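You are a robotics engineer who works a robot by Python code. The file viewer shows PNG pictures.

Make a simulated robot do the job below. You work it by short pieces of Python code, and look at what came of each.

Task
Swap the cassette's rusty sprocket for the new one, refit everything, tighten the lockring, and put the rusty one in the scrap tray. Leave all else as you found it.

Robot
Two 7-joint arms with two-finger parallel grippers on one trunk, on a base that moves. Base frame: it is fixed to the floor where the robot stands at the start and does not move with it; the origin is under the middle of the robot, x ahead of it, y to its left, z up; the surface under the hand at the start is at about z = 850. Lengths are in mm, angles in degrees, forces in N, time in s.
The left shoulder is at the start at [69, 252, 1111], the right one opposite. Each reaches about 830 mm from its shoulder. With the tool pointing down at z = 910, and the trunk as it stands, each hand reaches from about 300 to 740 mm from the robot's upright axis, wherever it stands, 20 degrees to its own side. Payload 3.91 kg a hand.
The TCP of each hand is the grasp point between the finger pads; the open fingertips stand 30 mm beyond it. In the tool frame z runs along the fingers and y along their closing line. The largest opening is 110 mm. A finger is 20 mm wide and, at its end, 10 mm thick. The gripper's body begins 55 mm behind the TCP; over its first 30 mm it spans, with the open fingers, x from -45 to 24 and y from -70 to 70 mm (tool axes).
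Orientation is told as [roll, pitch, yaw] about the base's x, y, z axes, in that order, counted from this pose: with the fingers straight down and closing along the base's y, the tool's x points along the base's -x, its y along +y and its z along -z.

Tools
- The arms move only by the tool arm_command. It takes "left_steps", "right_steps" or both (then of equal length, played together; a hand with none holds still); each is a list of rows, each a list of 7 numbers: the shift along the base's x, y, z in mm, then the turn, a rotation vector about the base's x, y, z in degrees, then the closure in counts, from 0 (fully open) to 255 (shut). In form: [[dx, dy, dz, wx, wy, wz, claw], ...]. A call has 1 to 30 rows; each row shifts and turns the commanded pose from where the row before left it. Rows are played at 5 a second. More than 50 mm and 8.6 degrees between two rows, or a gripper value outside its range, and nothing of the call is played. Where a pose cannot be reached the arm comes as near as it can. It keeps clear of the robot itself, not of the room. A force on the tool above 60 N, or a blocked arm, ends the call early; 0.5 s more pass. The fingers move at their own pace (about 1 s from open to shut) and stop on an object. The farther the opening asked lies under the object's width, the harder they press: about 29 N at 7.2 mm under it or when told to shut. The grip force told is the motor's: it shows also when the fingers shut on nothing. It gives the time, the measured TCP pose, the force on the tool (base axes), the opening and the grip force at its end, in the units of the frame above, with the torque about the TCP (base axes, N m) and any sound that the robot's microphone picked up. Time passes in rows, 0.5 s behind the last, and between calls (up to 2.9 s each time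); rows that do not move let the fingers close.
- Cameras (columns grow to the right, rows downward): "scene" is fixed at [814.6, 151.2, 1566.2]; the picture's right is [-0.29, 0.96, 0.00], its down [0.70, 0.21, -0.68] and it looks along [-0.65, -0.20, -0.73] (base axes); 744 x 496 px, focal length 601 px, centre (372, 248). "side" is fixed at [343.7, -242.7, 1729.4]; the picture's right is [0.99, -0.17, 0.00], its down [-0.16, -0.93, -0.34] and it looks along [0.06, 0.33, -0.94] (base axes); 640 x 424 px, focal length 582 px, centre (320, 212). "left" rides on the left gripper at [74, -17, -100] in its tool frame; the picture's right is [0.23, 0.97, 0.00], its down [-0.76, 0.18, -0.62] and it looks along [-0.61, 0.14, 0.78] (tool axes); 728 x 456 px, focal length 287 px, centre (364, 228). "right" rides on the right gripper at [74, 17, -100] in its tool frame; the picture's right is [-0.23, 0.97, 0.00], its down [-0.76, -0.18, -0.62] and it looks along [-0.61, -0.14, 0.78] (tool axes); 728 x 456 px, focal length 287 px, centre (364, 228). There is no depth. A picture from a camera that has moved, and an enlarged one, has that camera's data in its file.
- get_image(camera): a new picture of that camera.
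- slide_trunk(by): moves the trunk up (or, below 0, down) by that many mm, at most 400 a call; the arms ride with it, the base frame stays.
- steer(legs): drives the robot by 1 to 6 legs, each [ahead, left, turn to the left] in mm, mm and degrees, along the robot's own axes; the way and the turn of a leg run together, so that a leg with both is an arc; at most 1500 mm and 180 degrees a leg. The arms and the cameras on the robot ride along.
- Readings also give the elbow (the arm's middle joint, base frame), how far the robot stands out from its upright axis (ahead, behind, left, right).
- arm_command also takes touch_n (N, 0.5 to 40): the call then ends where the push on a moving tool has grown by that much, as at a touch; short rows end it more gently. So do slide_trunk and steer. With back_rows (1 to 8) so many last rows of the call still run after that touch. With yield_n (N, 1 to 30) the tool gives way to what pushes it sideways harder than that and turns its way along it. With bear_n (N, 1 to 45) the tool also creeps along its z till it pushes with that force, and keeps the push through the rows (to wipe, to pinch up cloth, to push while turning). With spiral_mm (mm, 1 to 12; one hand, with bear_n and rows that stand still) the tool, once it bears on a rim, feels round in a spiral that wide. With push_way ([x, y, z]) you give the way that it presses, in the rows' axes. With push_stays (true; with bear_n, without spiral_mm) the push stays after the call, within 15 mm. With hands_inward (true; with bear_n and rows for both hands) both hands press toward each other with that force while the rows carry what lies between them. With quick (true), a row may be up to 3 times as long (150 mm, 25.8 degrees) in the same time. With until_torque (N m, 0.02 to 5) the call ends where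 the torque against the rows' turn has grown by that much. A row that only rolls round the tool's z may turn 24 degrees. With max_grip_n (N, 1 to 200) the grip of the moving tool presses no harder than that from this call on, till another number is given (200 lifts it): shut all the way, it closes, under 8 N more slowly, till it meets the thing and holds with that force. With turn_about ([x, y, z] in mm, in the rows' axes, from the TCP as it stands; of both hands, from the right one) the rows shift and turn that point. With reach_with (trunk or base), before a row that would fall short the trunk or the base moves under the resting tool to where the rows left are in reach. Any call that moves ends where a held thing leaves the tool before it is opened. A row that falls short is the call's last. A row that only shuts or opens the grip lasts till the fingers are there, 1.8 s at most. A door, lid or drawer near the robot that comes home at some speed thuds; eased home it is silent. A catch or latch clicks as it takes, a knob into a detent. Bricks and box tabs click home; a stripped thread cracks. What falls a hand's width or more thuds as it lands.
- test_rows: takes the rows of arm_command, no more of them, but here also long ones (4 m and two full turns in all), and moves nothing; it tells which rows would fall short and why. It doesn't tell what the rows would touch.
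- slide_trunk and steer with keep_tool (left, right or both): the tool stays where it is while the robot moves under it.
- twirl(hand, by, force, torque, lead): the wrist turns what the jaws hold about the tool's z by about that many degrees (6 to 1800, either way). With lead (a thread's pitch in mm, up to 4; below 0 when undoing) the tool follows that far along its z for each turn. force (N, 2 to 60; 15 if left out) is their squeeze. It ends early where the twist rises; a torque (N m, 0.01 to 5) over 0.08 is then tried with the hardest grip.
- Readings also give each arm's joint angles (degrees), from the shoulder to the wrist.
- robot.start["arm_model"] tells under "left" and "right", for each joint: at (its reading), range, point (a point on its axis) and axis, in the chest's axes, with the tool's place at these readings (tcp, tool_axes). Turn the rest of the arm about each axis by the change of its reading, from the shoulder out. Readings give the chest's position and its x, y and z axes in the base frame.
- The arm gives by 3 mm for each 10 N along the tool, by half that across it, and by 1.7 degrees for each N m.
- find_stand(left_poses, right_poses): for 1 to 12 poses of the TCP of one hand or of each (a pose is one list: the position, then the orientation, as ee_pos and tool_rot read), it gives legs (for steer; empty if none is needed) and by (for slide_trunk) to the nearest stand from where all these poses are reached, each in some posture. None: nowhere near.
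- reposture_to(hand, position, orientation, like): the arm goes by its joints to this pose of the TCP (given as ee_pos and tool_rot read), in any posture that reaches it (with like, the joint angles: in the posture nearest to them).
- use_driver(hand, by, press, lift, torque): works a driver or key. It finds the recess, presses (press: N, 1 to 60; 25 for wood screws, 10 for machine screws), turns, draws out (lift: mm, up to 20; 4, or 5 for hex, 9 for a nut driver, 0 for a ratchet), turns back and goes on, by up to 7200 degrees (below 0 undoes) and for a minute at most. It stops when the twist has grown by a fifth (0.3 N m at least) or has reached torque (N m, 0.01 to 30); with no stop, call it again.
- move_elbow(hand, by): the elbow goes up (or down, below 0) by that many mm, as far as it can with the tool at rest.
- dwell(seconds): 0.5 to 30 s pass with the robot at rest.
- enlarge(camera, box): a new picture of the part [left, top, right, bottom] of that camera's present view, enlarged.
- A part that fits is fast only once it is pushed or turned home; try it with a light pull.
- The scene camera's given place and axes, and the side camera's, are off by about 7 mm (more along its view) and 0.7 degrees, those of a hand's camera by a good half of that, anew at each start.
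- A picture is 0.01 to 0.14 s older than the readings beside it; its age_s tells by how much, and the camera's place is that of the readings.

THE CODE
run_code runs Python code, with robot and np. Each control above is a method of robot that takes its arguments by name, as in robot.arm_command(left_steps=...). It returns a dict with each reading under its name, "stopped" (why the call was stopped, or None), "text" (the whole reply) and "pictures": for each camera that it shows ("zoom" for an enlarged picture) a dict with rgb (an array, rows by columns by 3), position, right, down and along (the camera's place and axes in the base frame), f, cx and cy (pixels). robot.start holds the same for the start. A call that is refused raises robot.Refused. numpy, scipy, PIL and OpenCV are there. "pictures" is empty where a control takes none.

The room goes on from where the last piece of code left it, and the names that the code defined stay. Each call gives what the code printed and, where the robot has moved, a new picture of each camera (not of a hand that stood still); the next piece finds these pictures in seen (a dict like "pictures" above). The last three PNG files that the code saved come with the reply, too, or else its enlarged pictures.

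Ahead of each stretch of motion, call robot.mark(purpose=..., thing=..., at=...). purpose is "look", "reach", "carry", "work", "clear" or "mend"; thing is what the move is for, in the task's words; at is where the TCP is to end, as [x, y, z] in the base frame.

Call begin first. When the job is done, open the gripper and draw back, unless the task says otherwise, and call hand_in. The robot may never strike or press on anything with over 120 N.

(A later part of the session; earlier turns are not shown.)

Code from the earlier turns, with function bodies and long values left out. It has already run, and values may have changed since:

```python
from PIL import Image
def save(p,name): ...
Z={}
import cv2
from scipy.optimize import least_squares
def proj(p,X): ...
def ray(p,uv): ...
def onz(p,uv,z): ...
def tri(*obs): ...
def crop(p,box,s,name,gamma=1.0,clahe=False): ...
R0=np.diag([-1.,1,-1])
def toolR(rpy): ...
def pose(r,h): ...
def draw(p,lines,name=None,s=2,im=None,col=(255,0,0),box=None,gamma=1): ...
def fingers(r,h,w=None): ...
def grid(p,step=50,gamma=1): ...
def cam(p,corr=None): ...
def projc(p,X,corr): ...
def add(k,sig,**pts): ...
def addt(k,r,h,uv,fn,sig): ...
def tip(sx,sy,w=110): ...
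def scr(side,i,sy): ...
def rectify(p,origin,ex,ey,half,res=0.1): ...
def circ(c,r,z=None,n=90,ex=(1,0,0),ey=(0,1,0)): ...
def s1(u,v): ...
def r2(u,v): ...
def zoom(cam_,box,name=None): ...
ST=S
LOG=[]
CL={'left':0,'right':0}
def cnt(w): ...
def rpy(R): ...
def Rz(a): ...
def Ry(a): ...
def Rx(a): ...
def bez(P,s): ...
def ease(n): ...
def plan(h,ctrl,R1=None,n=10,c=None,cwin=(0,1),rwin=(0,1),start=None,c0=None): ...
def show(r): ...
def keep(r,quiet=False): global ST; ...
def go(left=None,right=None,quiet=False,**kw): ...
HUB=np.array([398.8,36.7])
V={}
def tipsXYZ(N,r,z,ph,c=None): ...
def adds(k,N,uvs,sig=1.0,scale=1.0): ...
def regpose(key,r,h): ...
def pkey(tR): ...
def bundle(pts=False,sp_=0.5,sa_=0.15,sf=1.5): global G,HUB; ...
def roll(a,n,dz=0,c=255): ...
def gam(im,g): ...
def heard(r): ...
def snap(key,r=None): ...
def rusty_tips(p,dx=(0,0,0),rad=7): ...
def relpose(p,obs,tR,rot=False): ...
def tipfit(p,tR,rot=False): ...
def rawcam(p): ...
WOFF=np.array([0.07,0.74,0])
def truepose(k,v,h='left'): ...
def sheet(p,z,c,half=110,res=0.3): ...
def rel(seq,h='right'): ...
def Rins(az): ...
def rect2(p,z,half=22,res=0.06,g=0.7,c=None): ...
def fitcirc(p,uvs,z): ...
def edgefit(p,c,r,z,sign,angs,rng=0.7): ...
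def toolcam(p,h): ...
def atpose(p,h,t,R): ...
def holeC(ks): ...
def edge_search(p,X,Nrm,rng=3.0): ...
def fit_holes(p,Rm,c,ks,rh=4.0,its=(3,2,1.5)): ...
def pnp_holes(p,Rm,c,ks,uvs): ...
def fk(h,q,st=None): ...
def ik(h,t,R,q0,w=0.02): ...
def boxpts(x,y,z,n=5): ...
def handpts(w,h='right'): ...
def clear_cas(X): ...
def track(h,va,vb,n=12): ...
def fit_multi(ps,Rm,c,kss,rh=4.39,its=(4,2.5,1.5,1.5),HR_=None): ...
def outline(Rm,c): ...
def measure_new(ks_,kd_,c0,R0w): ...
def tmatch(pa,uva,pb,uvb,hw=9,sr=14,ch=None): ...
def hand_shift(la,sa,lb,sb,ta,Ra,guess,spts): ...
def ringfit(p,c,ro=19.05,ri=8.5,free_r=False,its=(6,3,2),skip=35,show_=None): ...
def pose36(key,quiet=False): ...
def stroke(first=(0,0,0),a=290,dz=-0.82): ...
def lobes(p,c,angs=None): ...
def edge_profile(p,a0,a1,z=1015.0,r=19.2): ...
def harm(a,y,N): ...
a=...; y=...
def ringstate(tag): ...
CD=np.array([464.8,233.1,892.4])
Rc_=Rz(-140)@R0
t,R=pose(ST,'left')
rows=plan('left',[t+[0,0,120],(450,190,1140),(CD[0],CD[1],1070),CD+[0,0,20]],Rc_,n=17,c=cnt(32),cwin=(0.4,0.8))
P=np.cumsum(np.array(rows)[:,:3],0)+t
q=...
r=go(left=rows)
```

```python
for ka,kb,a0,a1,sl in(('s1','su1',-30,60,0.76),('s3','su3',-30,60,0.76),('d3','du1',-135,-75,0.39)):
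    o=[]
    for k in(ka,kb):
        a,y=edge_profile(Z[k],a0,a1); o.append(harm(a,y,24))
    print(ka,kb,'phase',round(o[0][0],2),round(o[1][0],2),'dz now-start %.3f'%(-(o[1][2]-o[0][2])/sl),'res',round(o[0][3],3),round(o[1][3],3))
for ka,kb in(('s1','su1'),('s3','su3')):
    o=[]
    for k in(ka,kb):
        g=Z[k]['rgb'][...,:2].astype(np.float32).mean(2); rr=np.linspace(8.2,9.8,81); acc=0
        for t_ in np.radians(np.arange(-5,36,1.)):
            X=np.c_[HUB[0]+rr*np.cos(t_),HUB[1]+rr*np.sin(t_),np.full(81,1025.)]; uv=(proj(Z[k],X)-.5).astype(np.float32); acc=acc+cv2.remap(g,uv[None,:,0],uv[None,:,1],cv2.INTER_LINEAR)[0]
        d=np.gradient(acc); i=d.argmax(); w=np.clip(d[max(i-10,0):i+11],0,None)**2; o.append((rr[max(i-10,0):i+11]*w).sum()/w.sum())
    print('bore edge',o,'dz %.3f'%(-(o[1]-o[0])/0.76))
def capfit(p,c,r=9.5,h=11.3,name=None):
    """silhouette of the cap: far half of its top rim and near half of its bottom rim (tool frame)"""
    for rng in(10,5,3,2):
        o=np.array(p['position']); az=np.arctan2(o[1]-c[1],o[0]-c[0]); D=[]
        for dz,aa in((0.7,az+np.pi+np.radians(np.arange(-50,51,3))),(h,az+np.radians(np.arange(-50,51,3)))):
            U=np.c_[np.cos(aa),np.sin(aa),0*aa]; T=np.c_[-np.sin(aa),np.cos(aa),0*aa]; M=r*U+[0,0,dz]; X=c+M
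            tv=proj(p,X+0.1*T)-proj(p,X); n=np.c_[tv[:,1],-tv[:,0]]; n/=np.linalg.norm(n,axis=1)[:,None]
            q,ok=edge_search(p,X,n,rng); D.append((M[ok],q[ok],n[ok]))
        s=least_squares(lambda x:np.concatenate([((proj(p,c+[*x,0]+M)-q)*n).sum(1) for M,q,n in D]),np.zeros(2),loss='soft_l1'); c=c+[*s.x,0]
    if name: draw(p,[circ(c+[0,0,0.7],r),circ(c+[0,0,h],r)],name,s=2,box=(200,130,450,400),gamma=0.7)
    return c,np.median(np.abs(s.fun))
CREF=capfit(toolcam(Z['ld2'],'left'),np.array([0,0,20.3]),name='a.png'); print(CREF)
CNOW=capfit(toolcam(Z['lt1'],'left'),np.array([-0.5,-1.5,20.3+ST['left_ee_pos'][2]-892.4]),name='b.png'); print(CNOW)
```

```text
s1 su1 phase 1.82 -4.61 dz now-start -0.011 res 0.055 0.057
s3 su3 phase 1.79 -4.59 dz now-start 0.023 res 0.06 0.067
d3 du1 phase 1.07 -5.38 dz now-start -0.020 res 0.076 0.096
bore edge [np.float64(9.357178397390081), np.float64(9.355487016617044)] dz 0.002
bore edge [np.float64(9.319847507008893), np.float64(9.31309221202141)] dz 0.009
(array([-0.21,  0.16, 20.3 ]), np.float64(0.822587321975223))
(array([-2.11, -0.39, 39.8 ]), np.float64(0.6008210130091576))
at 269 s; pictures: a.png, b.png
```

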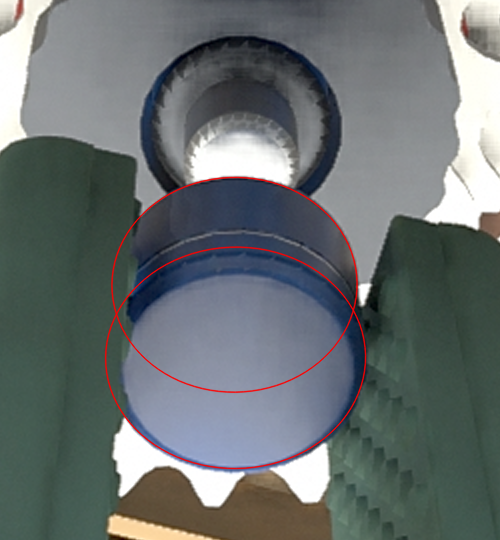

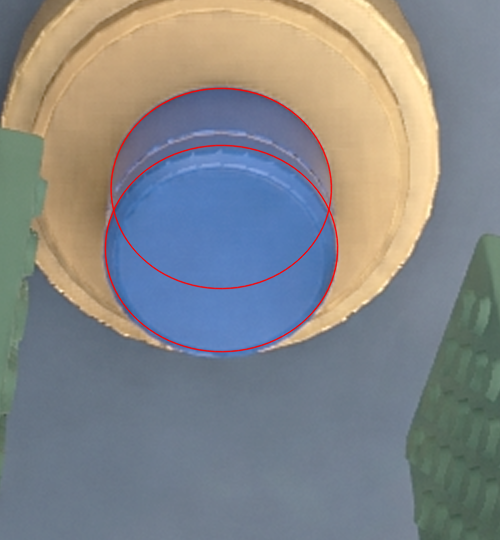

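```python
t,R=pose(ST,'left'); d=R@(CNOW[0]-CREF[0])+[0,0,0.5]
r=go(left=plan('left',[t+d*[1,1,0.5],t+d],None,n=5,c=cnt(27))+[[0,0,0,0,0,0,255]]*2); heard(r)
zoom('left',[300,100,460,240],'lt2')
if 17<r['left_gripper_width']<19:
    robot.mark(purpose='carry',thing='blue end cap',at=[398.65,37.1,1059.5])
    t,R=pose(ST,'left')
    rows=plan('left',[t+[0,0,170],(450,190,1140),(398.65,37.1,1160),(398.65,37.1,1073)],Rc_,n=18,c=255)
    P=np.cumsum(np.array(rows)[:,:3],0)+t
    print([round(clear_cas(np.vstack([handpts(19,'left'),boxpts((-9,9),(-9,9),(20,32))])@Rc_.T+p)) for p in P])
    r=go(left=rows); heard(r); snap('cap_over')
    t,R=pose36('lt3w'); zoom('left',[300,100,460,240],'lt3'); zoom('scene',[335,245,425,330],'sv1'); zoom('right',[340,90,420,170],'rv1')
    C3=capfit(toolcam(Z['lt3'],'left'),CREF[0]+[0,0,0.5]); print(C3,'cap - hub',t+R@C3[0]-[*HUB,0])
    tt,e,n,_=truepose('ld1','cap_grip'); print('when seated',tt+WOFF+pose(V['cap_grip'],'left')[1]@CREF[0]-[*HUB,0])
```

```text
L [464.7, 232.7, 894.1] [-0.2, -0.1, -140.5] F [0.1, 0.0, 0.5] M [0.01, 0.0, -0.02] w 17.9 g 29.0 J [119.0, 51.0, -96.2, 114.2, 87.9, -84.8, -77.2]
R [427.5, -140.9, 1096.0] [2.3, 79.1, -77.5] F [0.3, -0.4, 0.1] M [-0.01, 0.0, 0.01] w 109.0 g 0.1 J [117.6, 64.3, -86.2, 113.9, -15.4, 52.1, -78.0]
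t 270.5 stopped: None
['left_mean force: [-0.16, -0.71, -0.09]', 'right_mean force: [0.23, -0.16, 0.35]']
[73, 75, 81, 81, 86, 98, 94, 90, 92, 97, 91, 74, 59, 44, 30, 16, 7, 4]
L [397.6, 36.8, 1072.5] [-0.3, -0.1, -139.8] F [-0.2, 0.0, 0.3] M [0.0, -0.03, 0.02] w 17.9 g 28.6 J [139.6, 20.7, -86.0, 108.9, 112.3, -94.3, -50.1]
R [427.5, -140.9, 1096.0] [2.3, 79.1, -77.5] F [0.6, 0.2, 0.4] M [0.0, -0.02, -0.03] w 109.0 g 0.1 J [118.2, 64.3, -85.9, 114.0, -15.4, 52.1, -77.4]
t 274.4 stopped: None
[]
true TCP [ 398.34   36.9  1073.05] reading+off [ 397.67   37.54 1072.5 ] n 11 0.31
(array([-0.59,  0.34, 20.8 ]), np.float64(0.3028737054172604)) cap - hub [  -0.71   -1.43 1052.25]
when seated [   0.12    0.15 1038.92]
at 274 s; pictures: scene, left, side, 450_zoom.png, 451_zoom.png, 452_zoom.png
```

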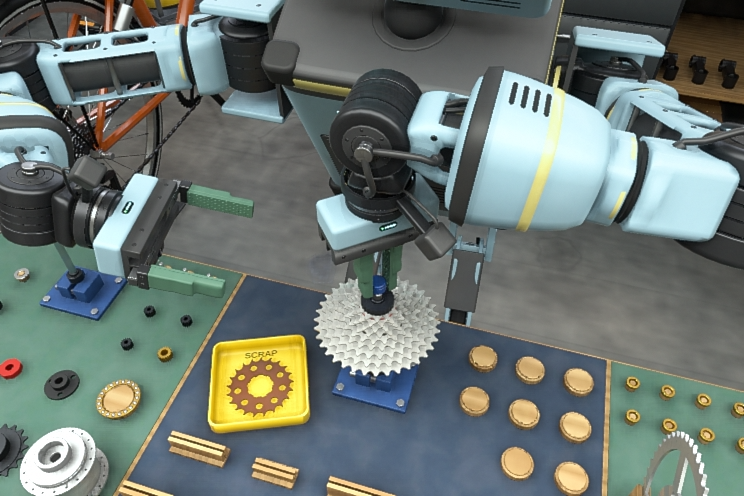

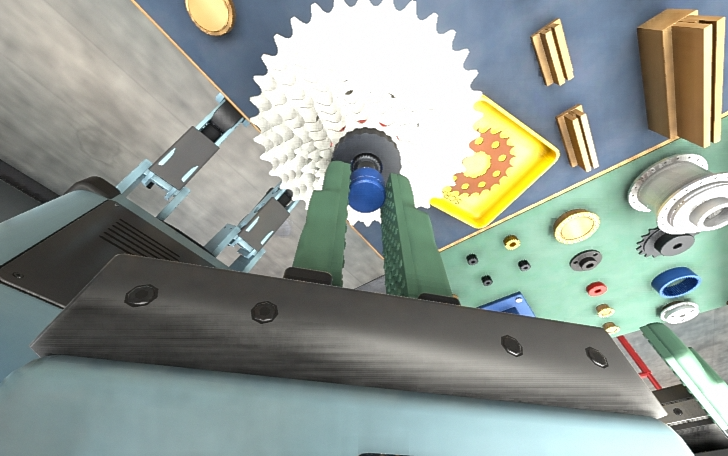

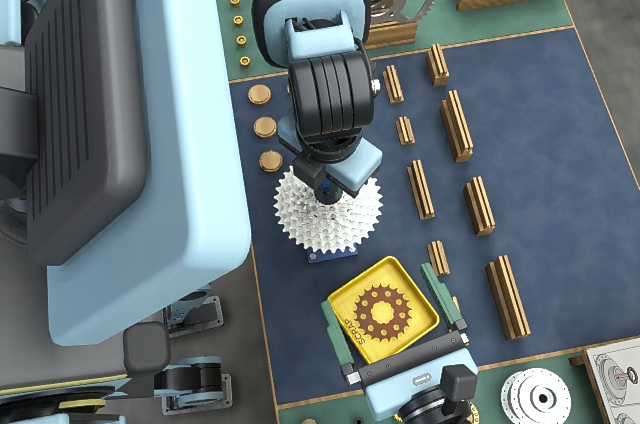

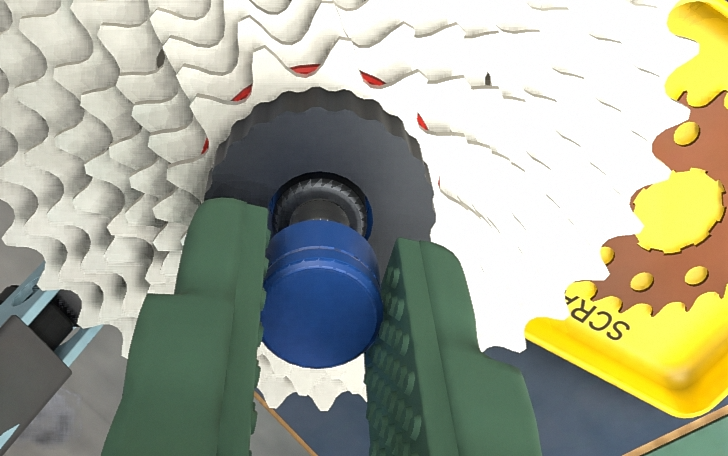

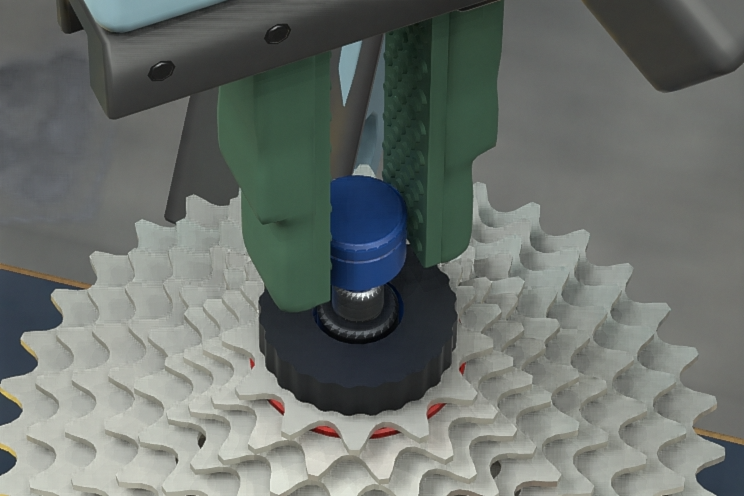

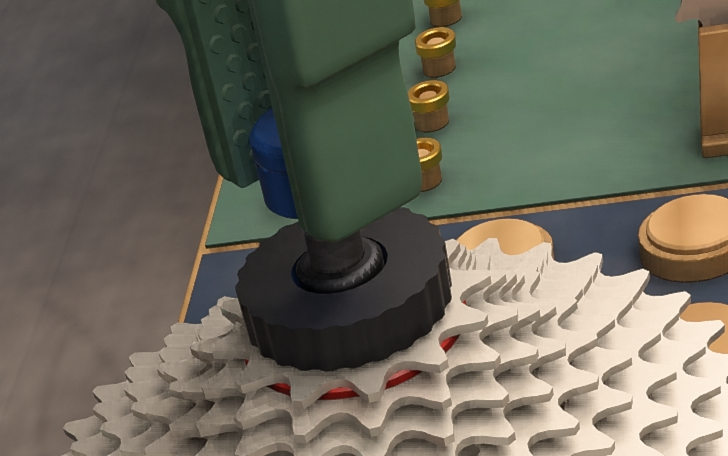

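```python
cw=t+R@C3[0]
im1=draw(Z['sv1'],[circ(cw,9.5,cw[2]-0.7),circ(cw,9.5,cw[2]-11.3)],s=3)
im2=draw(Z['sd1'],[circ(HUB,9.5,1038.92-0.7),circ(HUB,9.5,1038.92-11.3)],s=3)
Image.fromarray(np.hstack([im1[450:1000,830:1330],im2[600:1150,830:1330]])).save('a.png')
im=draw(Z['lt3'] | {k:v for k,v in atpose(Z['lt3'],'left',t,R).items()} | {'cam':None},[circ(HUB,8.97,1024.25),circ(HUB,19.3,1024.25)],'b.png',s=2,box=(150,60,500,380),gamma=0.6)
```

```text
at 274 s; pictures: a.png, b.png
```

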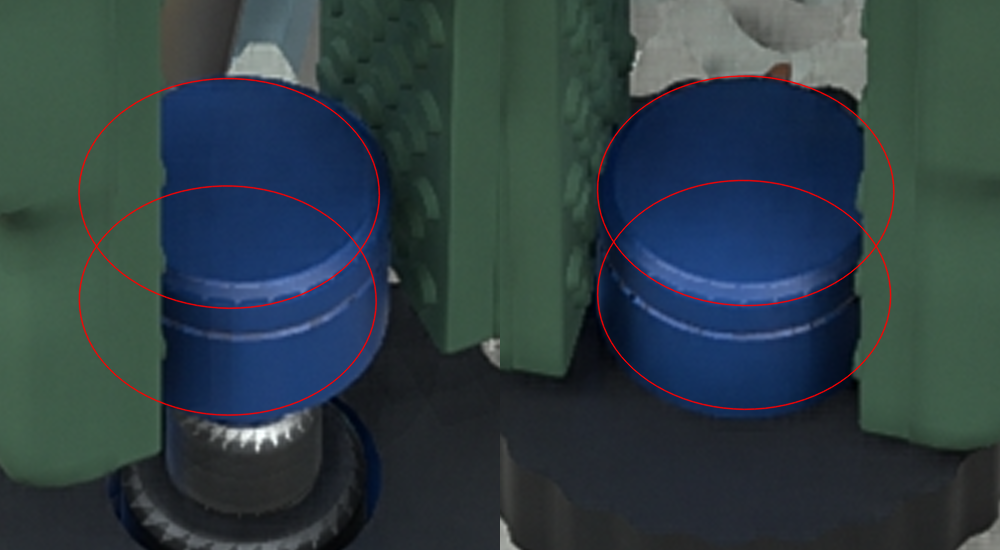

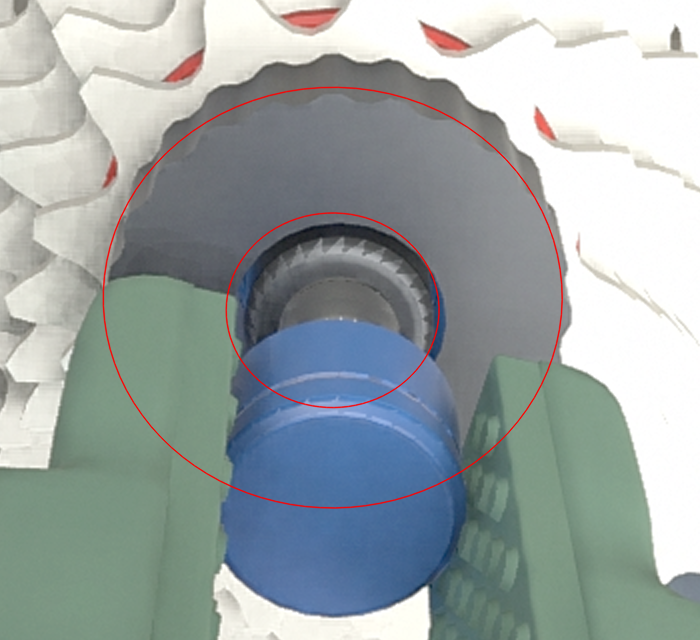

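```python
rows=[[0.5,0.3,-1,0.2,0.1,0,255],[0.25,0.1,-1.5,0.1,0,0,255]]+[[0,0,-1.2,0,0,0,255]]*12
r=go(left=rows,touch_n=5); heard(r); snap('cap_touch')
t,R=pose36('lt4w'); zoom('left',[300,100,460,240],'lt4'); zoom('scene',[335,245,425,330],'sv2')
C4=capfit(toolcam(Z['lt4'],'left'),C3[0]); print(C4,'cap - hub',t+R@C4[0]-[*HUB,0])
draw(Z['sv2'],[circ(HUB,9.5,1038.92-0.7),circ(HUB,9.5,1038.92-11.3)],'a.png',s=3,box=(250,150,470,400))
```

```text
L [399.1, 36.2, 1060.9] [-0.3, -0.1, -139.9] F [0.3, 0.0, 1.1] M [0.02, 0.01, -0.02] w 17.9 g 29.2 J [138.9, 20.9, -87.5, 109.8, 111.1, -92.7, -50.1]
R [427.4, -140.9, 1096.0] [2.3, 79.1, -77.5] F [1.1, 0.7, 0.2] M [-0.01, -0.03, 0.0] w 109.0 g 0.1 J [118.1, 64.3, -86.0, 114.0, -15.4, 52.1, -77.6]
t 277.6 stopped: stopped in row 13 (left hand): the force on the tool changed by as much as was asked; the commanded pose now lies on the row's line, as far along as the tool got
[]
true TCP [ 399.31   37.45 1060.09] reading+off [ 399.17   36.94 1060.9 ] n 13 0.21
(array([-0.62,  0.34, 20.8 ]), np.float64(0.4098588204614887)) cap - hub [   0.23   -0.89 1039.29]
at 278 s; pictures: scene, left, side, a.png
```

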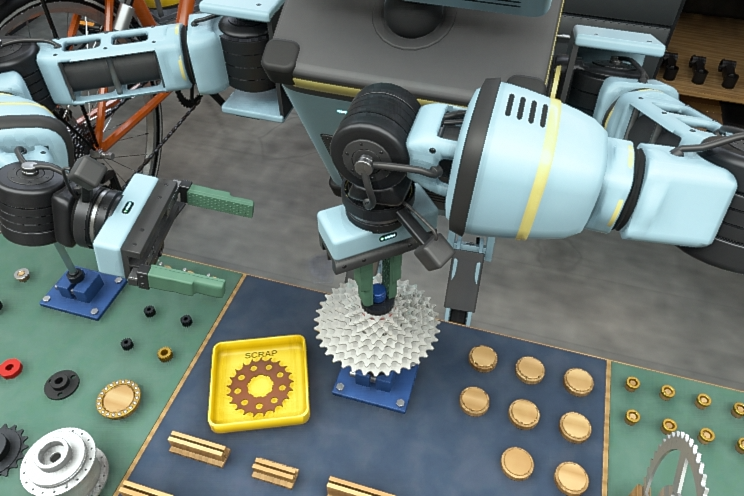

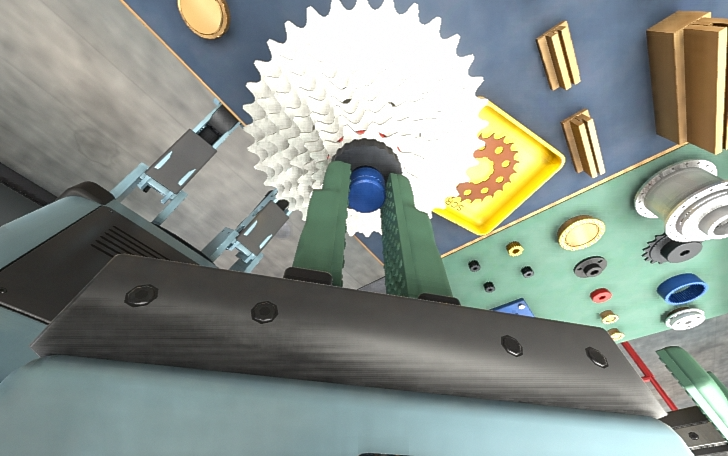

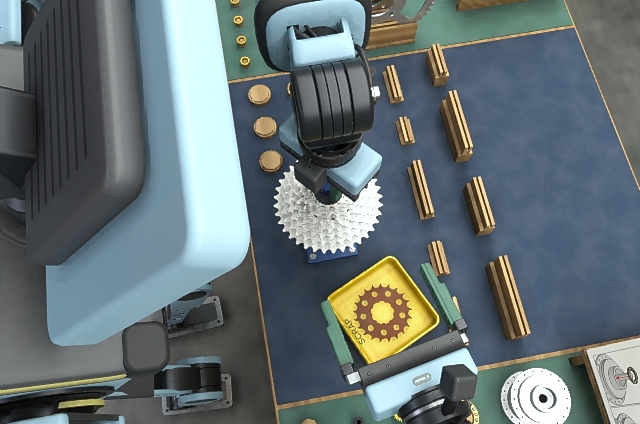

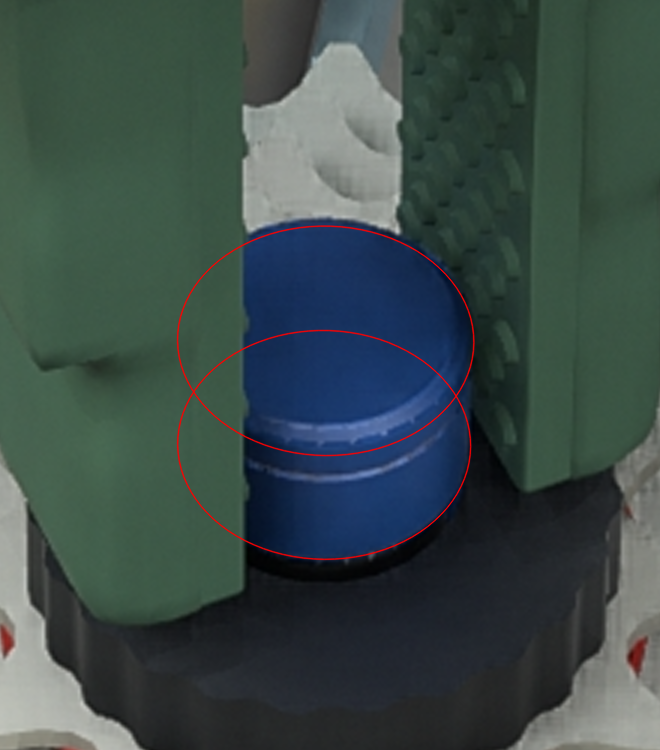

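```python
print(CL)
print(pose(ST,'left'))
print(ST['text'] if 'text' in ST else ST.keys())
```

```text
{'left': 255, 'right': 0.0}
(array([ 399.1,   36.2, 1060.9]), array([[ 0.76,  0.64, -0.  ],
       [ 0.64, -0.76,  0.  ],
       [-0.  , -0.01, -1.  ]]))
time: 277.6
left_ee_pos: [399.1, 36.2, 1060.9]
left_tool_rot: [-0.3, -0.1, -139.9]
left_ft_force: [0.3, 0.0, 1.1]
left_moment: [0.02, 0.01, -0.02]
left_gripper_width: 17.9
left_grip_force: 29.2
left_joint angles: [138.9, 20.9, -87.5, 109.8, 111.1, -92.7, -50.1]
left_elbow: [372.4, 345.5, 1223.9]
right_ee_pos: [427.4, -140.9, 1096.0]
right_tool_rot: [2.3, 79.1, -77.5]
right_ft_force: [1.1, 0.7, 0.2]
right_moment: [-0.01, -0.03, 0.0]
right_gripper_width: 109.0
right_grip_force: 0.1
right_joint angles: [118.1, 64.3, -86.0, 114.0, -15.4, 52.1, -77.6]
right_elbow: [241.8, -540.7, 1113.9]
left joints allow a turn about the tool's z of: [120.0, -240.0]
trunk travel left (down, up): [-378.0, 137.0]
robot x, y, heading: [-1.2, -1.6, 0.1]
stands out: [513.0, 299.0, 399.0, 608.0]
chest position: [51.1, -0.4, 1122.7]
chest axes: [[0.8766, 0.0, -0.4811], [0.0, 1.0, 0.0], [0.4811, 0.0, 0.8766]]
stopped in row 13 (left hand): the force on the tool changed by as much as was asked; the commanded pose now lies on the row's line, as far along as the tool got
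at 278 s; pictures: none, as the robot has not moved
```

```python
robot.mark(purpose='work',thing='blue end cap',at=[399,36.5,1060])
r=go(left=[[0,0,-0.7,0,0,0,255]]*11,touch_n=18)
print(r['text'])
a=zoom('scene',[335,275,425,355],'cp1')
im=draw(a,[circ(HUB,9.5,1038.92-0.7),circ(HUB,9.5,1038.92-11.3)],'cp1.png',s=1)
```

```text
L [397.8, 37.4, 1059.2] [0.0, 0.1, -139.7] F [-0.3, 2.5, 15.7] M [0.04, 0.02, 0.0] w 17.9 g 29.2 J [138.6, 21.0, -87.5, 110.0, 110.7, -92.6, -49.9]
R [427.5, -139.9, 1095.5] [2.5, 79.0, -77.4] F [0.1, 0.4, 0.0] M [0.01, 0.04, 0.02] w 109.0 g 0.1 J [118.0, 64.3, -86.0, 114.0, -15.4, 52.1, -77.6]
t 279.9 stopped: None
time: 279.9
left_ee_pos: [397.8, 37.4, 1059.2]
left_tool_rot: [0.0, 0.1, -139.7]
left_ft_force: [-0.3, 2.5, 15.7]
left_moment: [0.04, 0.02, 0.0]
left_gripper_width: 17.9
left_grip_force: 29.2
left_joint angles: [138.6, 21.0, -87.5, 110.0, 110.7, -92.6, -49.9]
left_elbow: [371.8, 345.0, 1226.2]
right_ee_pos: [427.5, -139.9, 1095.5]
right_tool_rot: [2.5, 79.0, -77.4]
right_ft_force: [0.1, 0.4, 0.0]
right_moment: [0.01, 0.04, 0.02]
right_gripper_width: 109.0
right_grip_force: 0.1
right_joint angles: [118.0, 64.3, -86.0, 114.0, -15.4, 52.1, -77.6]
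right_elbow: [241.8, -540.7, 1113.9]
left joints allow a turn about the tool's z of: [120.0, -240.0]
trunk travel left (down, up): [-378.0, 137.0]
robot x, y, heading: [-1.2, -1.6, 0.1]
stands out: [512.0, 299.0, 400.0, 608.0]
chest position: [50.1, 0.1, 1123.0]
chest axes: [[0.877, 0.0, -0.4805], [0.0, 1.0, -0.0001], [0.4805, 0.0001, 0.877]]
heard: snap
at 280 s; pictures: scene, side, cp1.png
```

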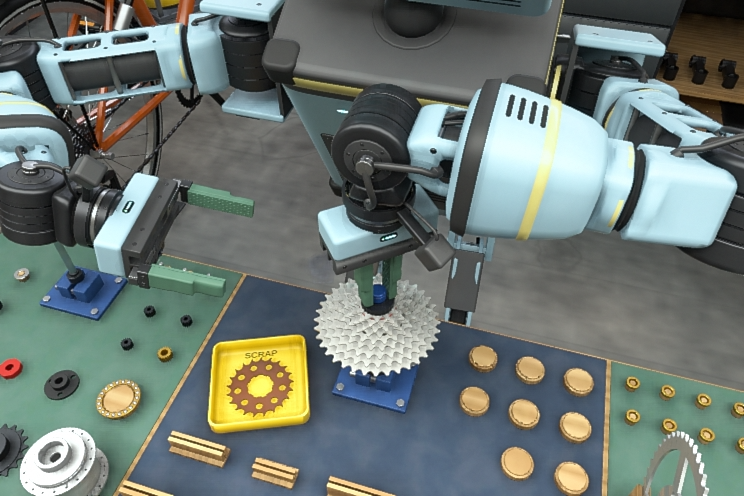

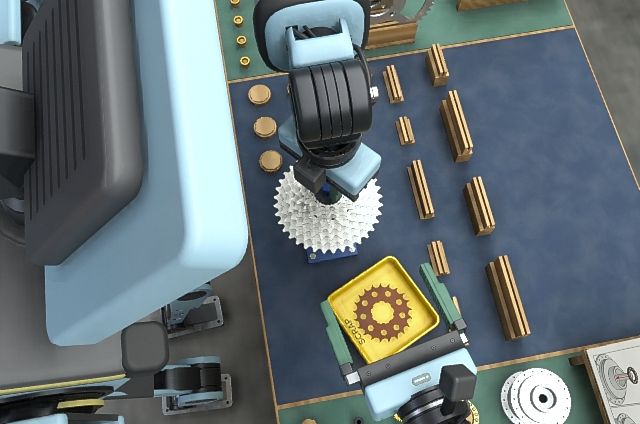

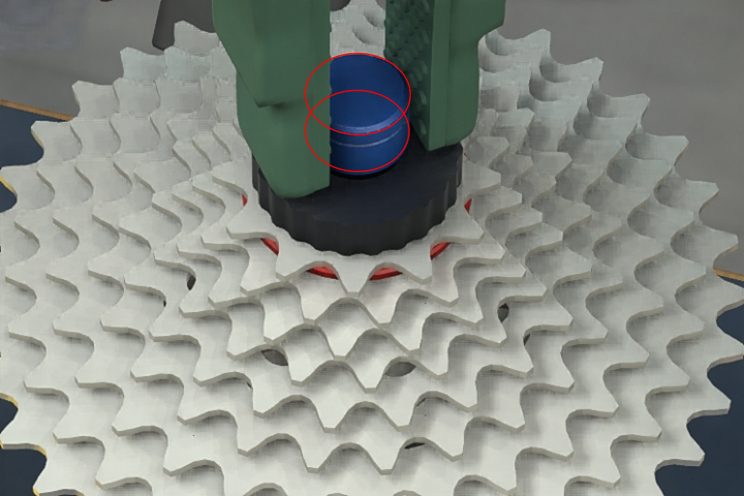

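```python
robot.mark(purpose='work',thing='blue end cap',at=[398,37.4,1060])
r=go(left=[[0,0,1.0,0,0,0,255]]*6+[[0,0,0,0,0,0,255]]*2)
heard(r)
a=zoom('scene',[335,275,425,355],'cp2')
im=draw(a,[circ(HUB,9.5,1038.92-0.7),circ(HUB,9.5,1038.92-11.3)],'cp2.png',s=1)
```

```text
L [397.9, 37.5, 1059.2] [0.0, 0.0, -139.7] F [0.7, -1.3, 2.4] M [-0.09, -0.03, 0.0] w 17.9 g 29.2 J [138.6, 21.1, -87.4, 110.1, 110.8, -92.6, -49.9]
R [428.5, -142.1, 1094.9] [2.4, 79.1, -77.5] F [-0.1, -0.1, -0.8] M [-0.02, 0.02, 0.0] w 109.0 g 0.0 J [118.1, 64.3, -86.0, 114.0, -15.4, 52.1, -77.6]
t 281.6 stopped: None
['left_mean force: [0.55, -1.2, 2.41]', 'right_mean force: [0.06, -0.04, 0.12]']
at 282 s; pictures: scene, side, cp2.png
```

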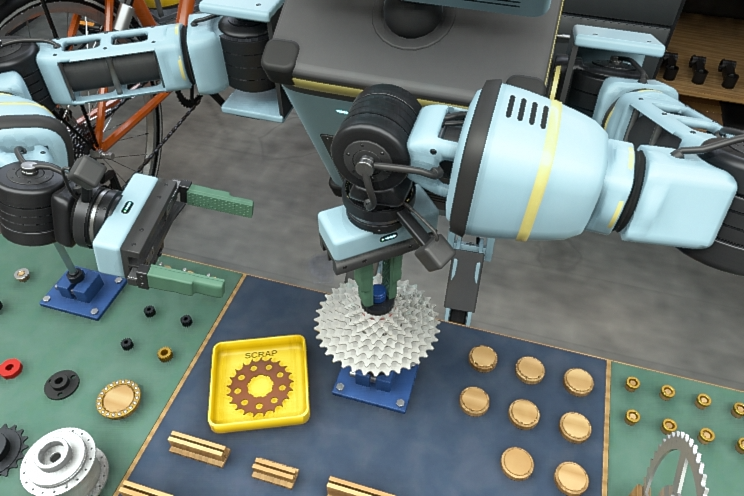

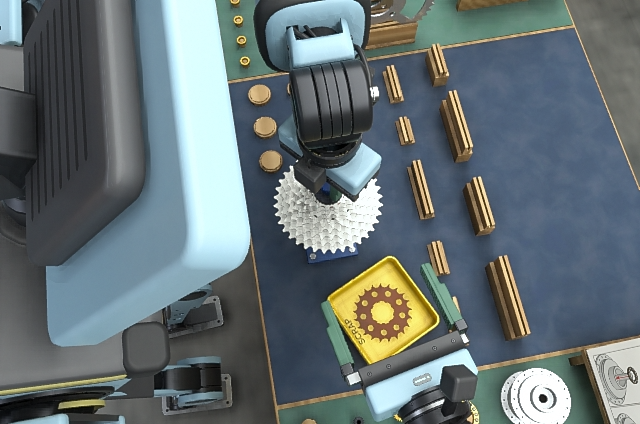

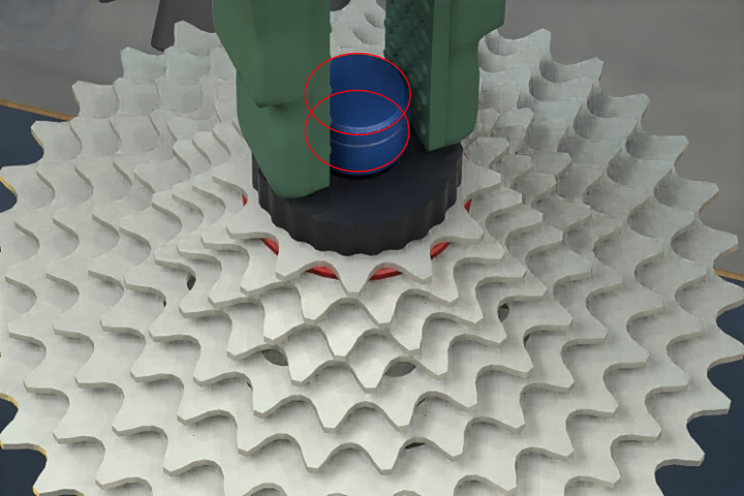

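```python
r=go(left=[[0,0,0.6,0,0,0,255]]*5+[[0,0,0,0,0,0,255]]*2,touch_n=7)
heard(r)
a=zoom('scene',[335,275,425,355],'cp3')
im=draw(a,[circ(HUB,9.5,1038.92-0.7),circ(HUB,9.5,1038.92-11.3)],'cp3.png',s=1)
```

```text
L [397.9, 37.4, 1059.2] [-0.1, 0.1, -139.7] F [-0.6, -0.2, -6.5] M [-0.03, -0.06, 0.03] w 17.9 g 28.8 J [138.6, 21.0, -87.3, 110.0, 110.8, -92.7, -49.9]
R [428.7, -141.7, 1094.9] [2.3, 79.1, -77.5] F [-0.8, 1.0, 0.4] M [0.01, -0.04, -0.01] w 109.0 g 0.0 J [118.1, 64.3, -86.0, 114.0, -15.4, 52.1, -77.6]
t 283.2 stopped: None
['left_mean force: [-0.98, 0.3, -6.0]', 'right_mean force: [-0.02, -0.48, 0.08]']
at 283 s; pictures: scene, side, cp3.png
```

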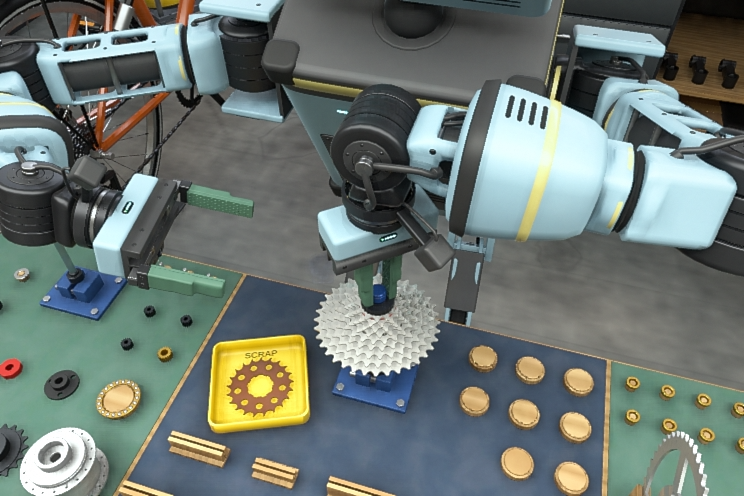

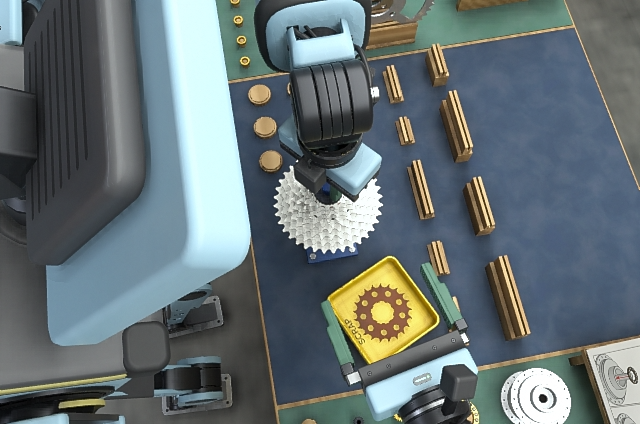

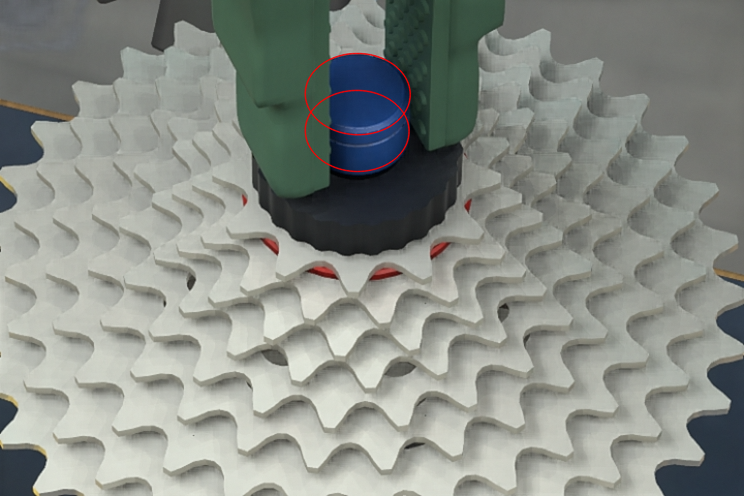

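```python
t0,Ra=pose(ST,'left')
end=np.array([385,190,1140.])
rows=[[0,0,0,0,0,0,cnt(36)]]+plan('left',[t0+[0,0,70],[395,70,1140],end],None,n=11,c=0,cwin=(0.1,0.8),c0=cnt(36))
print(np.array(rows))
tr=robot.test_rows(left_steps=rows)
print(tr['text'])
```

```text
[[  0.     0.     0.     0.     0.     0.   172.  ]
 [ -0.     0.04   4.09   0.     0.     0.   172.  ]
 [ -0.06   0.64  11.91   0.     0.     0.   159.  ]
 [ -0.3    3.41  18.46   0.     0.     0.   138.  ]
 [ -1.01  11.62  20.91   0.     0.     0.   113.  ]
 [ -1.97  23.06  14.49   0.     0.     0.    85.  ]
 [ -2.35  27.77   6.7    0.     0.     0.    56.  ]
 [ -2.3   27.31   2.78   0.     0.     0.    31.  ]
 [ -2.02  24.05   1.06   0.     0.     0.    11.  ]
 [ -1.57  18.74   0.33   0.     0.     0.     0.  ]
 [ -0.99  11.89   0.07   0.     0.     0.     0.  ]
 [ -0.34   4.07   0.     0.     0.     0.     0.  ]]
every row is in reach
at 283 s; pictures: scene, side
```

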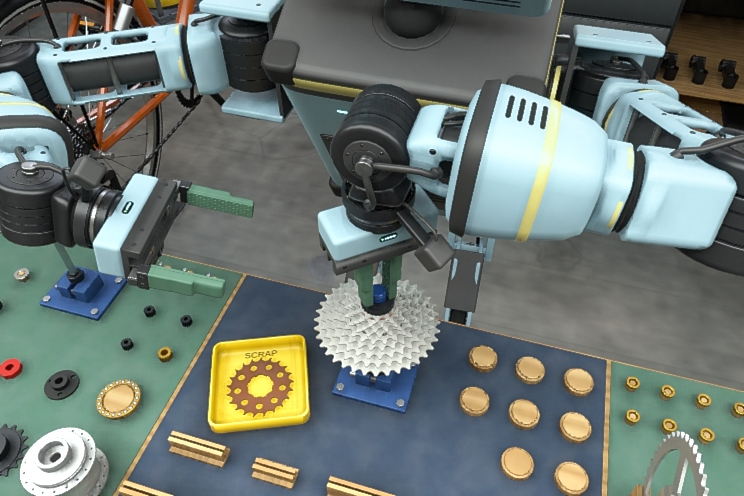

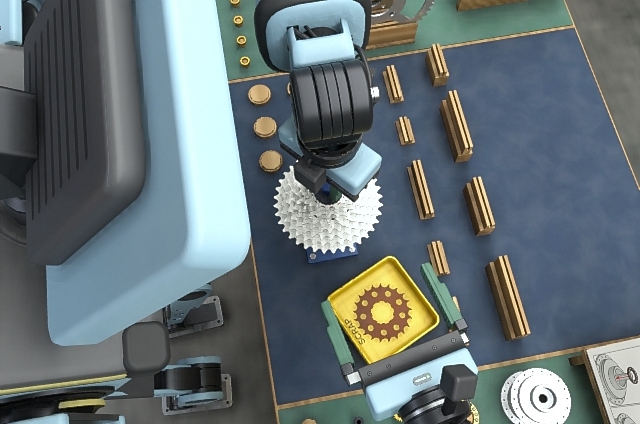

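```python
robot.mark(purpose='clear',thing='blue end cap',at=end.tolist())
r=go(left=rows)
heard(r)
a=zoom('scene',[335,275,425,355],'fin1')
b=zoom('scene',[325,240,435,345],'fin2')
Image.fromarray(np.vstack([Z['s1']['rgb'],a['rgb']])).save('cmp1.png')
Image.fromarray(np.vstack([Z['sa1']['rgb'],b['rgb']])).save('cmp2.png')
print(list(Z.keys()))
```

```text
L [384.7, 189.9, 1142.1] [-0.1, 0.1, -139.5] F [-0.2, -1.0, -0.5] M [-0.01, -0.04, -0.06] w 109.8 g 0.0 J [144.6, 45.2, -79.6, 116.5, 120.2, -106.4, -62.0]
R [428.4, -141.8, 1094.8] [2.3, 79.1, -77.4] F [-0.3, 0.3, 0.4] M [-0.02, 0.01, -0.04] w 109.0 g 0.0 J [117.9, 64.3, -86.1, 114.0, -15.4, 52.1, -77.8]
t 286.6 stopped: None
[]
['s1', 's2', 'r1', 'd1', 'd2', 'l1', 'd3', 'r2', 's3', 'sfl', 'sfr', 'spad', 'dpad', 'lpad', 'snew', 'rf', 'lf', 'rfa', 'rfb', 'lfa', 'lfb', 'dfl', 'sg', 'rg', 'sm', 'rm', 'lm', 'dm', 'rnew', 'lnew', 'dnew', 'la1', 'la2', 'sa1', 'lb1', 'sb1', 'lb2', 'sb2', 'lb3', 'sb3', 'lb4', 'sb4', 'lc1', 'sc1', 'rc1', 'sc2', 'rc2', 'ld1', 'sd1', 'ld2', 'sd2', 'le1', 'se1', 'sf1', 'rf1', 'df1', 'lg1', 'lg2', 'sg2', 'lh1', 'sh1', 'si1', 'ri1', 'si2', 'di2', 'ri2', 'lj1', 'sj1', 'lj2', 'sj2', 'rj2', 'lj3', 'sj3', 'lj3w', 'lj4', 'sj4', 'lj4w', 'lj5', 'sk1', 'rk1', 'lj6', 'sk2', 'dk2', 'stray', 'rtray', 'rl1', 'sl1', 'rl2', 'rl3', 'sl3', 'rl4', 'sl4', 'll4', 'sl5', 'rl5', 'dnew2', 'rm1', 'sm1', 'rm2', 'sm2', 'rm3', 'sm3', 'sn1', 'ln1', 'rn1', 'rn2', 'ro1', 'so1', 'ro2', 'so2', 'ro3', 'rp1', 'sp1', 'dp1', 'rstack', 'sp2', 'dp2', 'rp2', 'sp3', 'dp3', 'rp3', 'sp4', 'rp4', 'sp5', 'dp5', 'lj7', 'lq1', 'sq1', 'lq1w', 'lq2', 'sq2', 'lq2w', 'lq3', 'sq3', 'lq3w', 'lr1', 'sr1', 'lr2', 'lr3', 'sr3', 'rr3', 'lr3w', 'lr4w', 'sr4', 'rr4', 'lr5w', 'sr5', 'rr5', 'lr6w', 'sr6', 'rr6', 'sr7', 'lr7', 'sr8', 'lr8', 'sr9', 'lr9', 'ss1',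 'ls1', 'ss1b', 'st0', 'st1', 'lt1', 'su1', 'du1', 'su3', 'lt2', 'lt3w', 'lt3', 'sv1', 'rv1', 'lt4w', 'lt4', 'sv2', 'cp1', 'cp2', 'cp3', 'fin1', 'fin2']
at 287 s; pictures: scene, left, side, cmp1.png, cmp2.png
```

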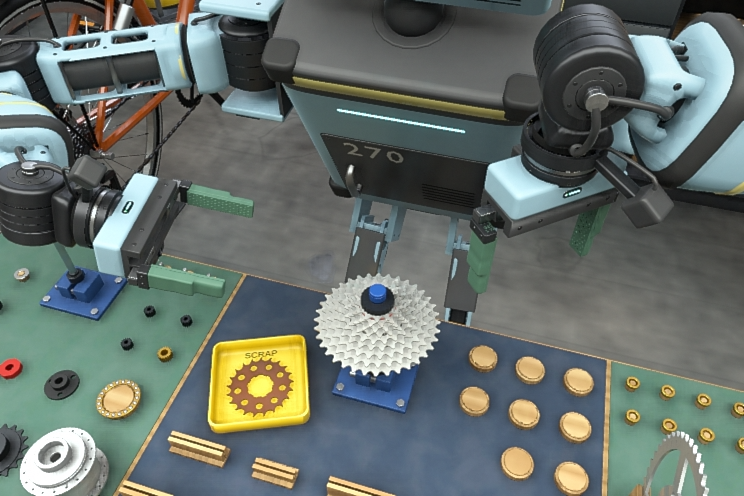

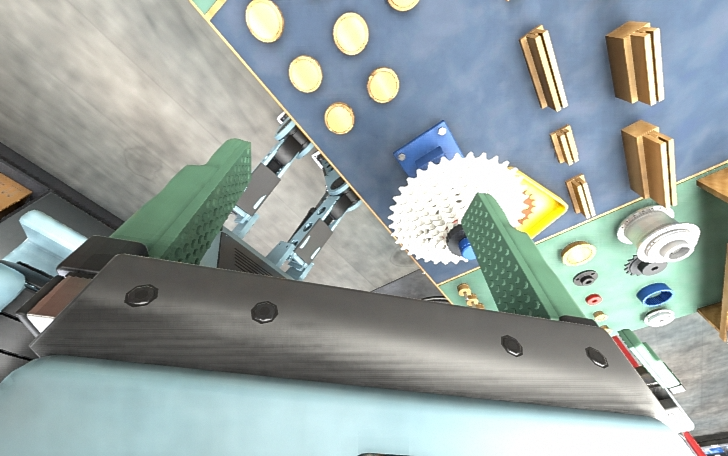

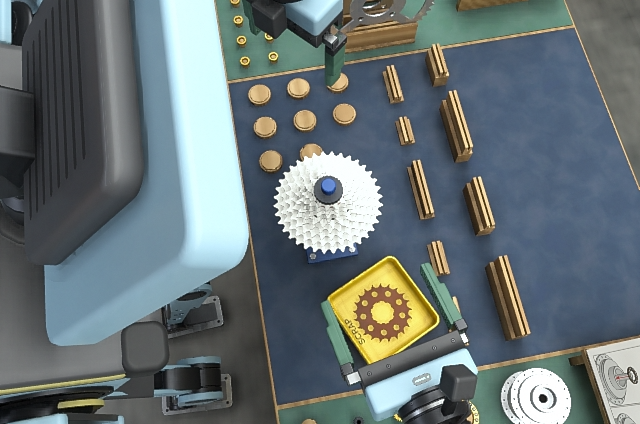

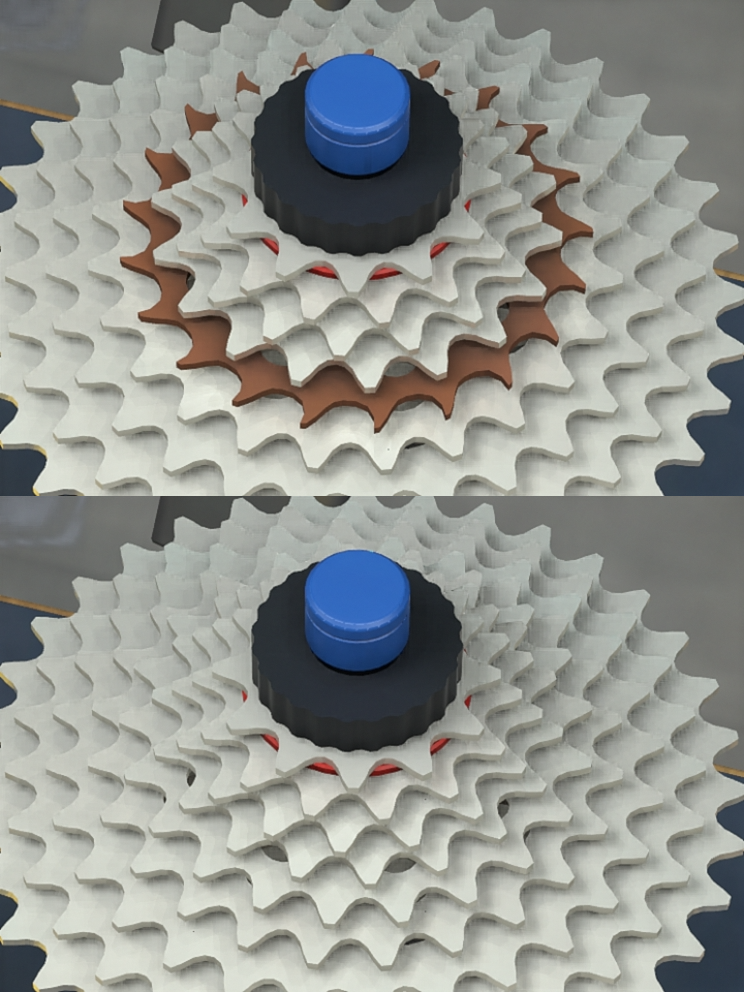

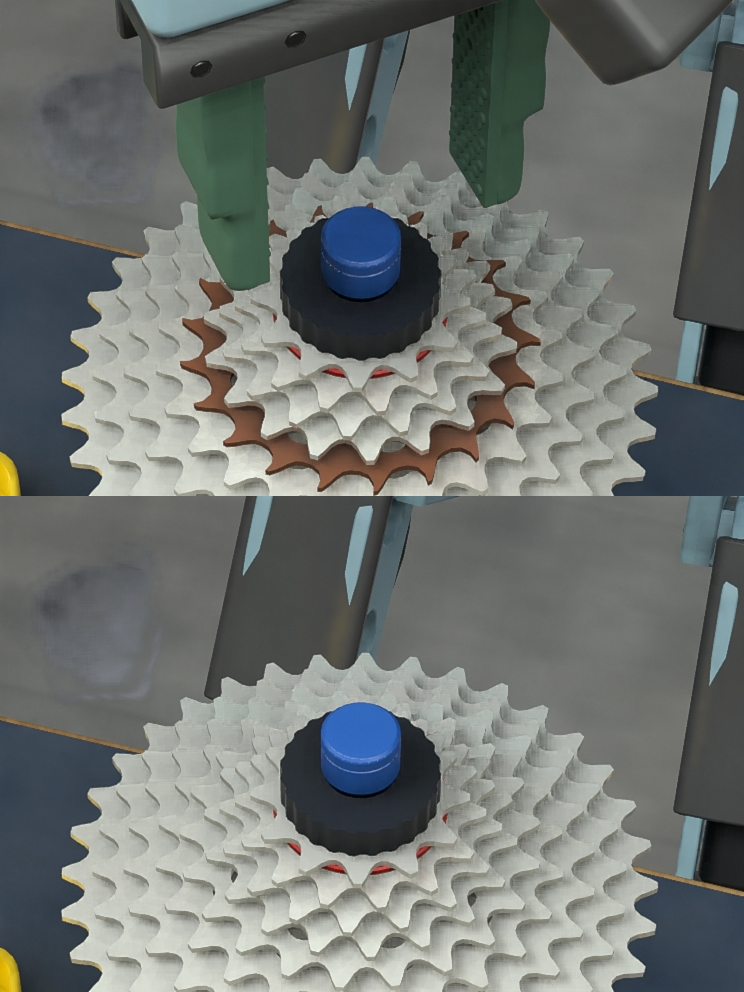

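```python
s0=robot.start['pictures']
sc=robot.get_image(camera='scene')['pictures']['scene']; sd=robot.get_image(camera='side')['pictures']['side']
Image.fromarray(np.vstack([s0['scene']['rgb'],sc['rgb']])).save('all1.png')
Image.fromarray(np.vstack([s0['side']['rgb'],sd['rgb']])).save('all2.png')
def bluemask(im):
    im=im.astype(int); return (im[...,2]>im[...,0]+45)&(im[...,2]>im[...,1]+25)
for k in ('s1','fin1'):
    m=bluemask(Z[k]['rgb'][30:200,280:440]); ys,xs=np.nonzero(m); print(k,ys.min(),ys.max(),xs.min(),xs.max(),ys.mean().round(2),xs.mean().round(2),m.sum())
for r in LOG:
    t=r.get('text','')
    ls=[l for l in t.split('\n') if any(w in l for w in ('heard','rolled','twist','torque'))]
    if ls: print(r.get('time'),ls, r.get('left_moment'))
t=zoom('scene',[195,320,325,445],'trayfin'); Image.fromarray(t['rgb']).save('tray.png')
```

```text
s1 23 144 24 130 83.58 76.79 10855
fin1 23 144 24 130 83.57 76.73 10858
49.0 ['heard: pop', 'fingers rolled: -505.0'] [0.02, -0.01, 0.06]
50.5 ['heard: snap'] [0.01, -0.01, -0.01]
55.8 ['heard: pop'] [-0.02, -0.03, -0.01]
122.9 ['fingers rolled: -790.0'] [0.01, 0.03, 0.02]
253.9 ['stopped in row 18 (left hand): the torque grew by the amount asked; the commanded pose is now the measured one'] [0.01, 0.0, -0.25]
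279.9 ['heard: snap'] [0.04, 0.02, 0.0]
at 287 s; pictures: all1.png, all2.png, tray.png
```

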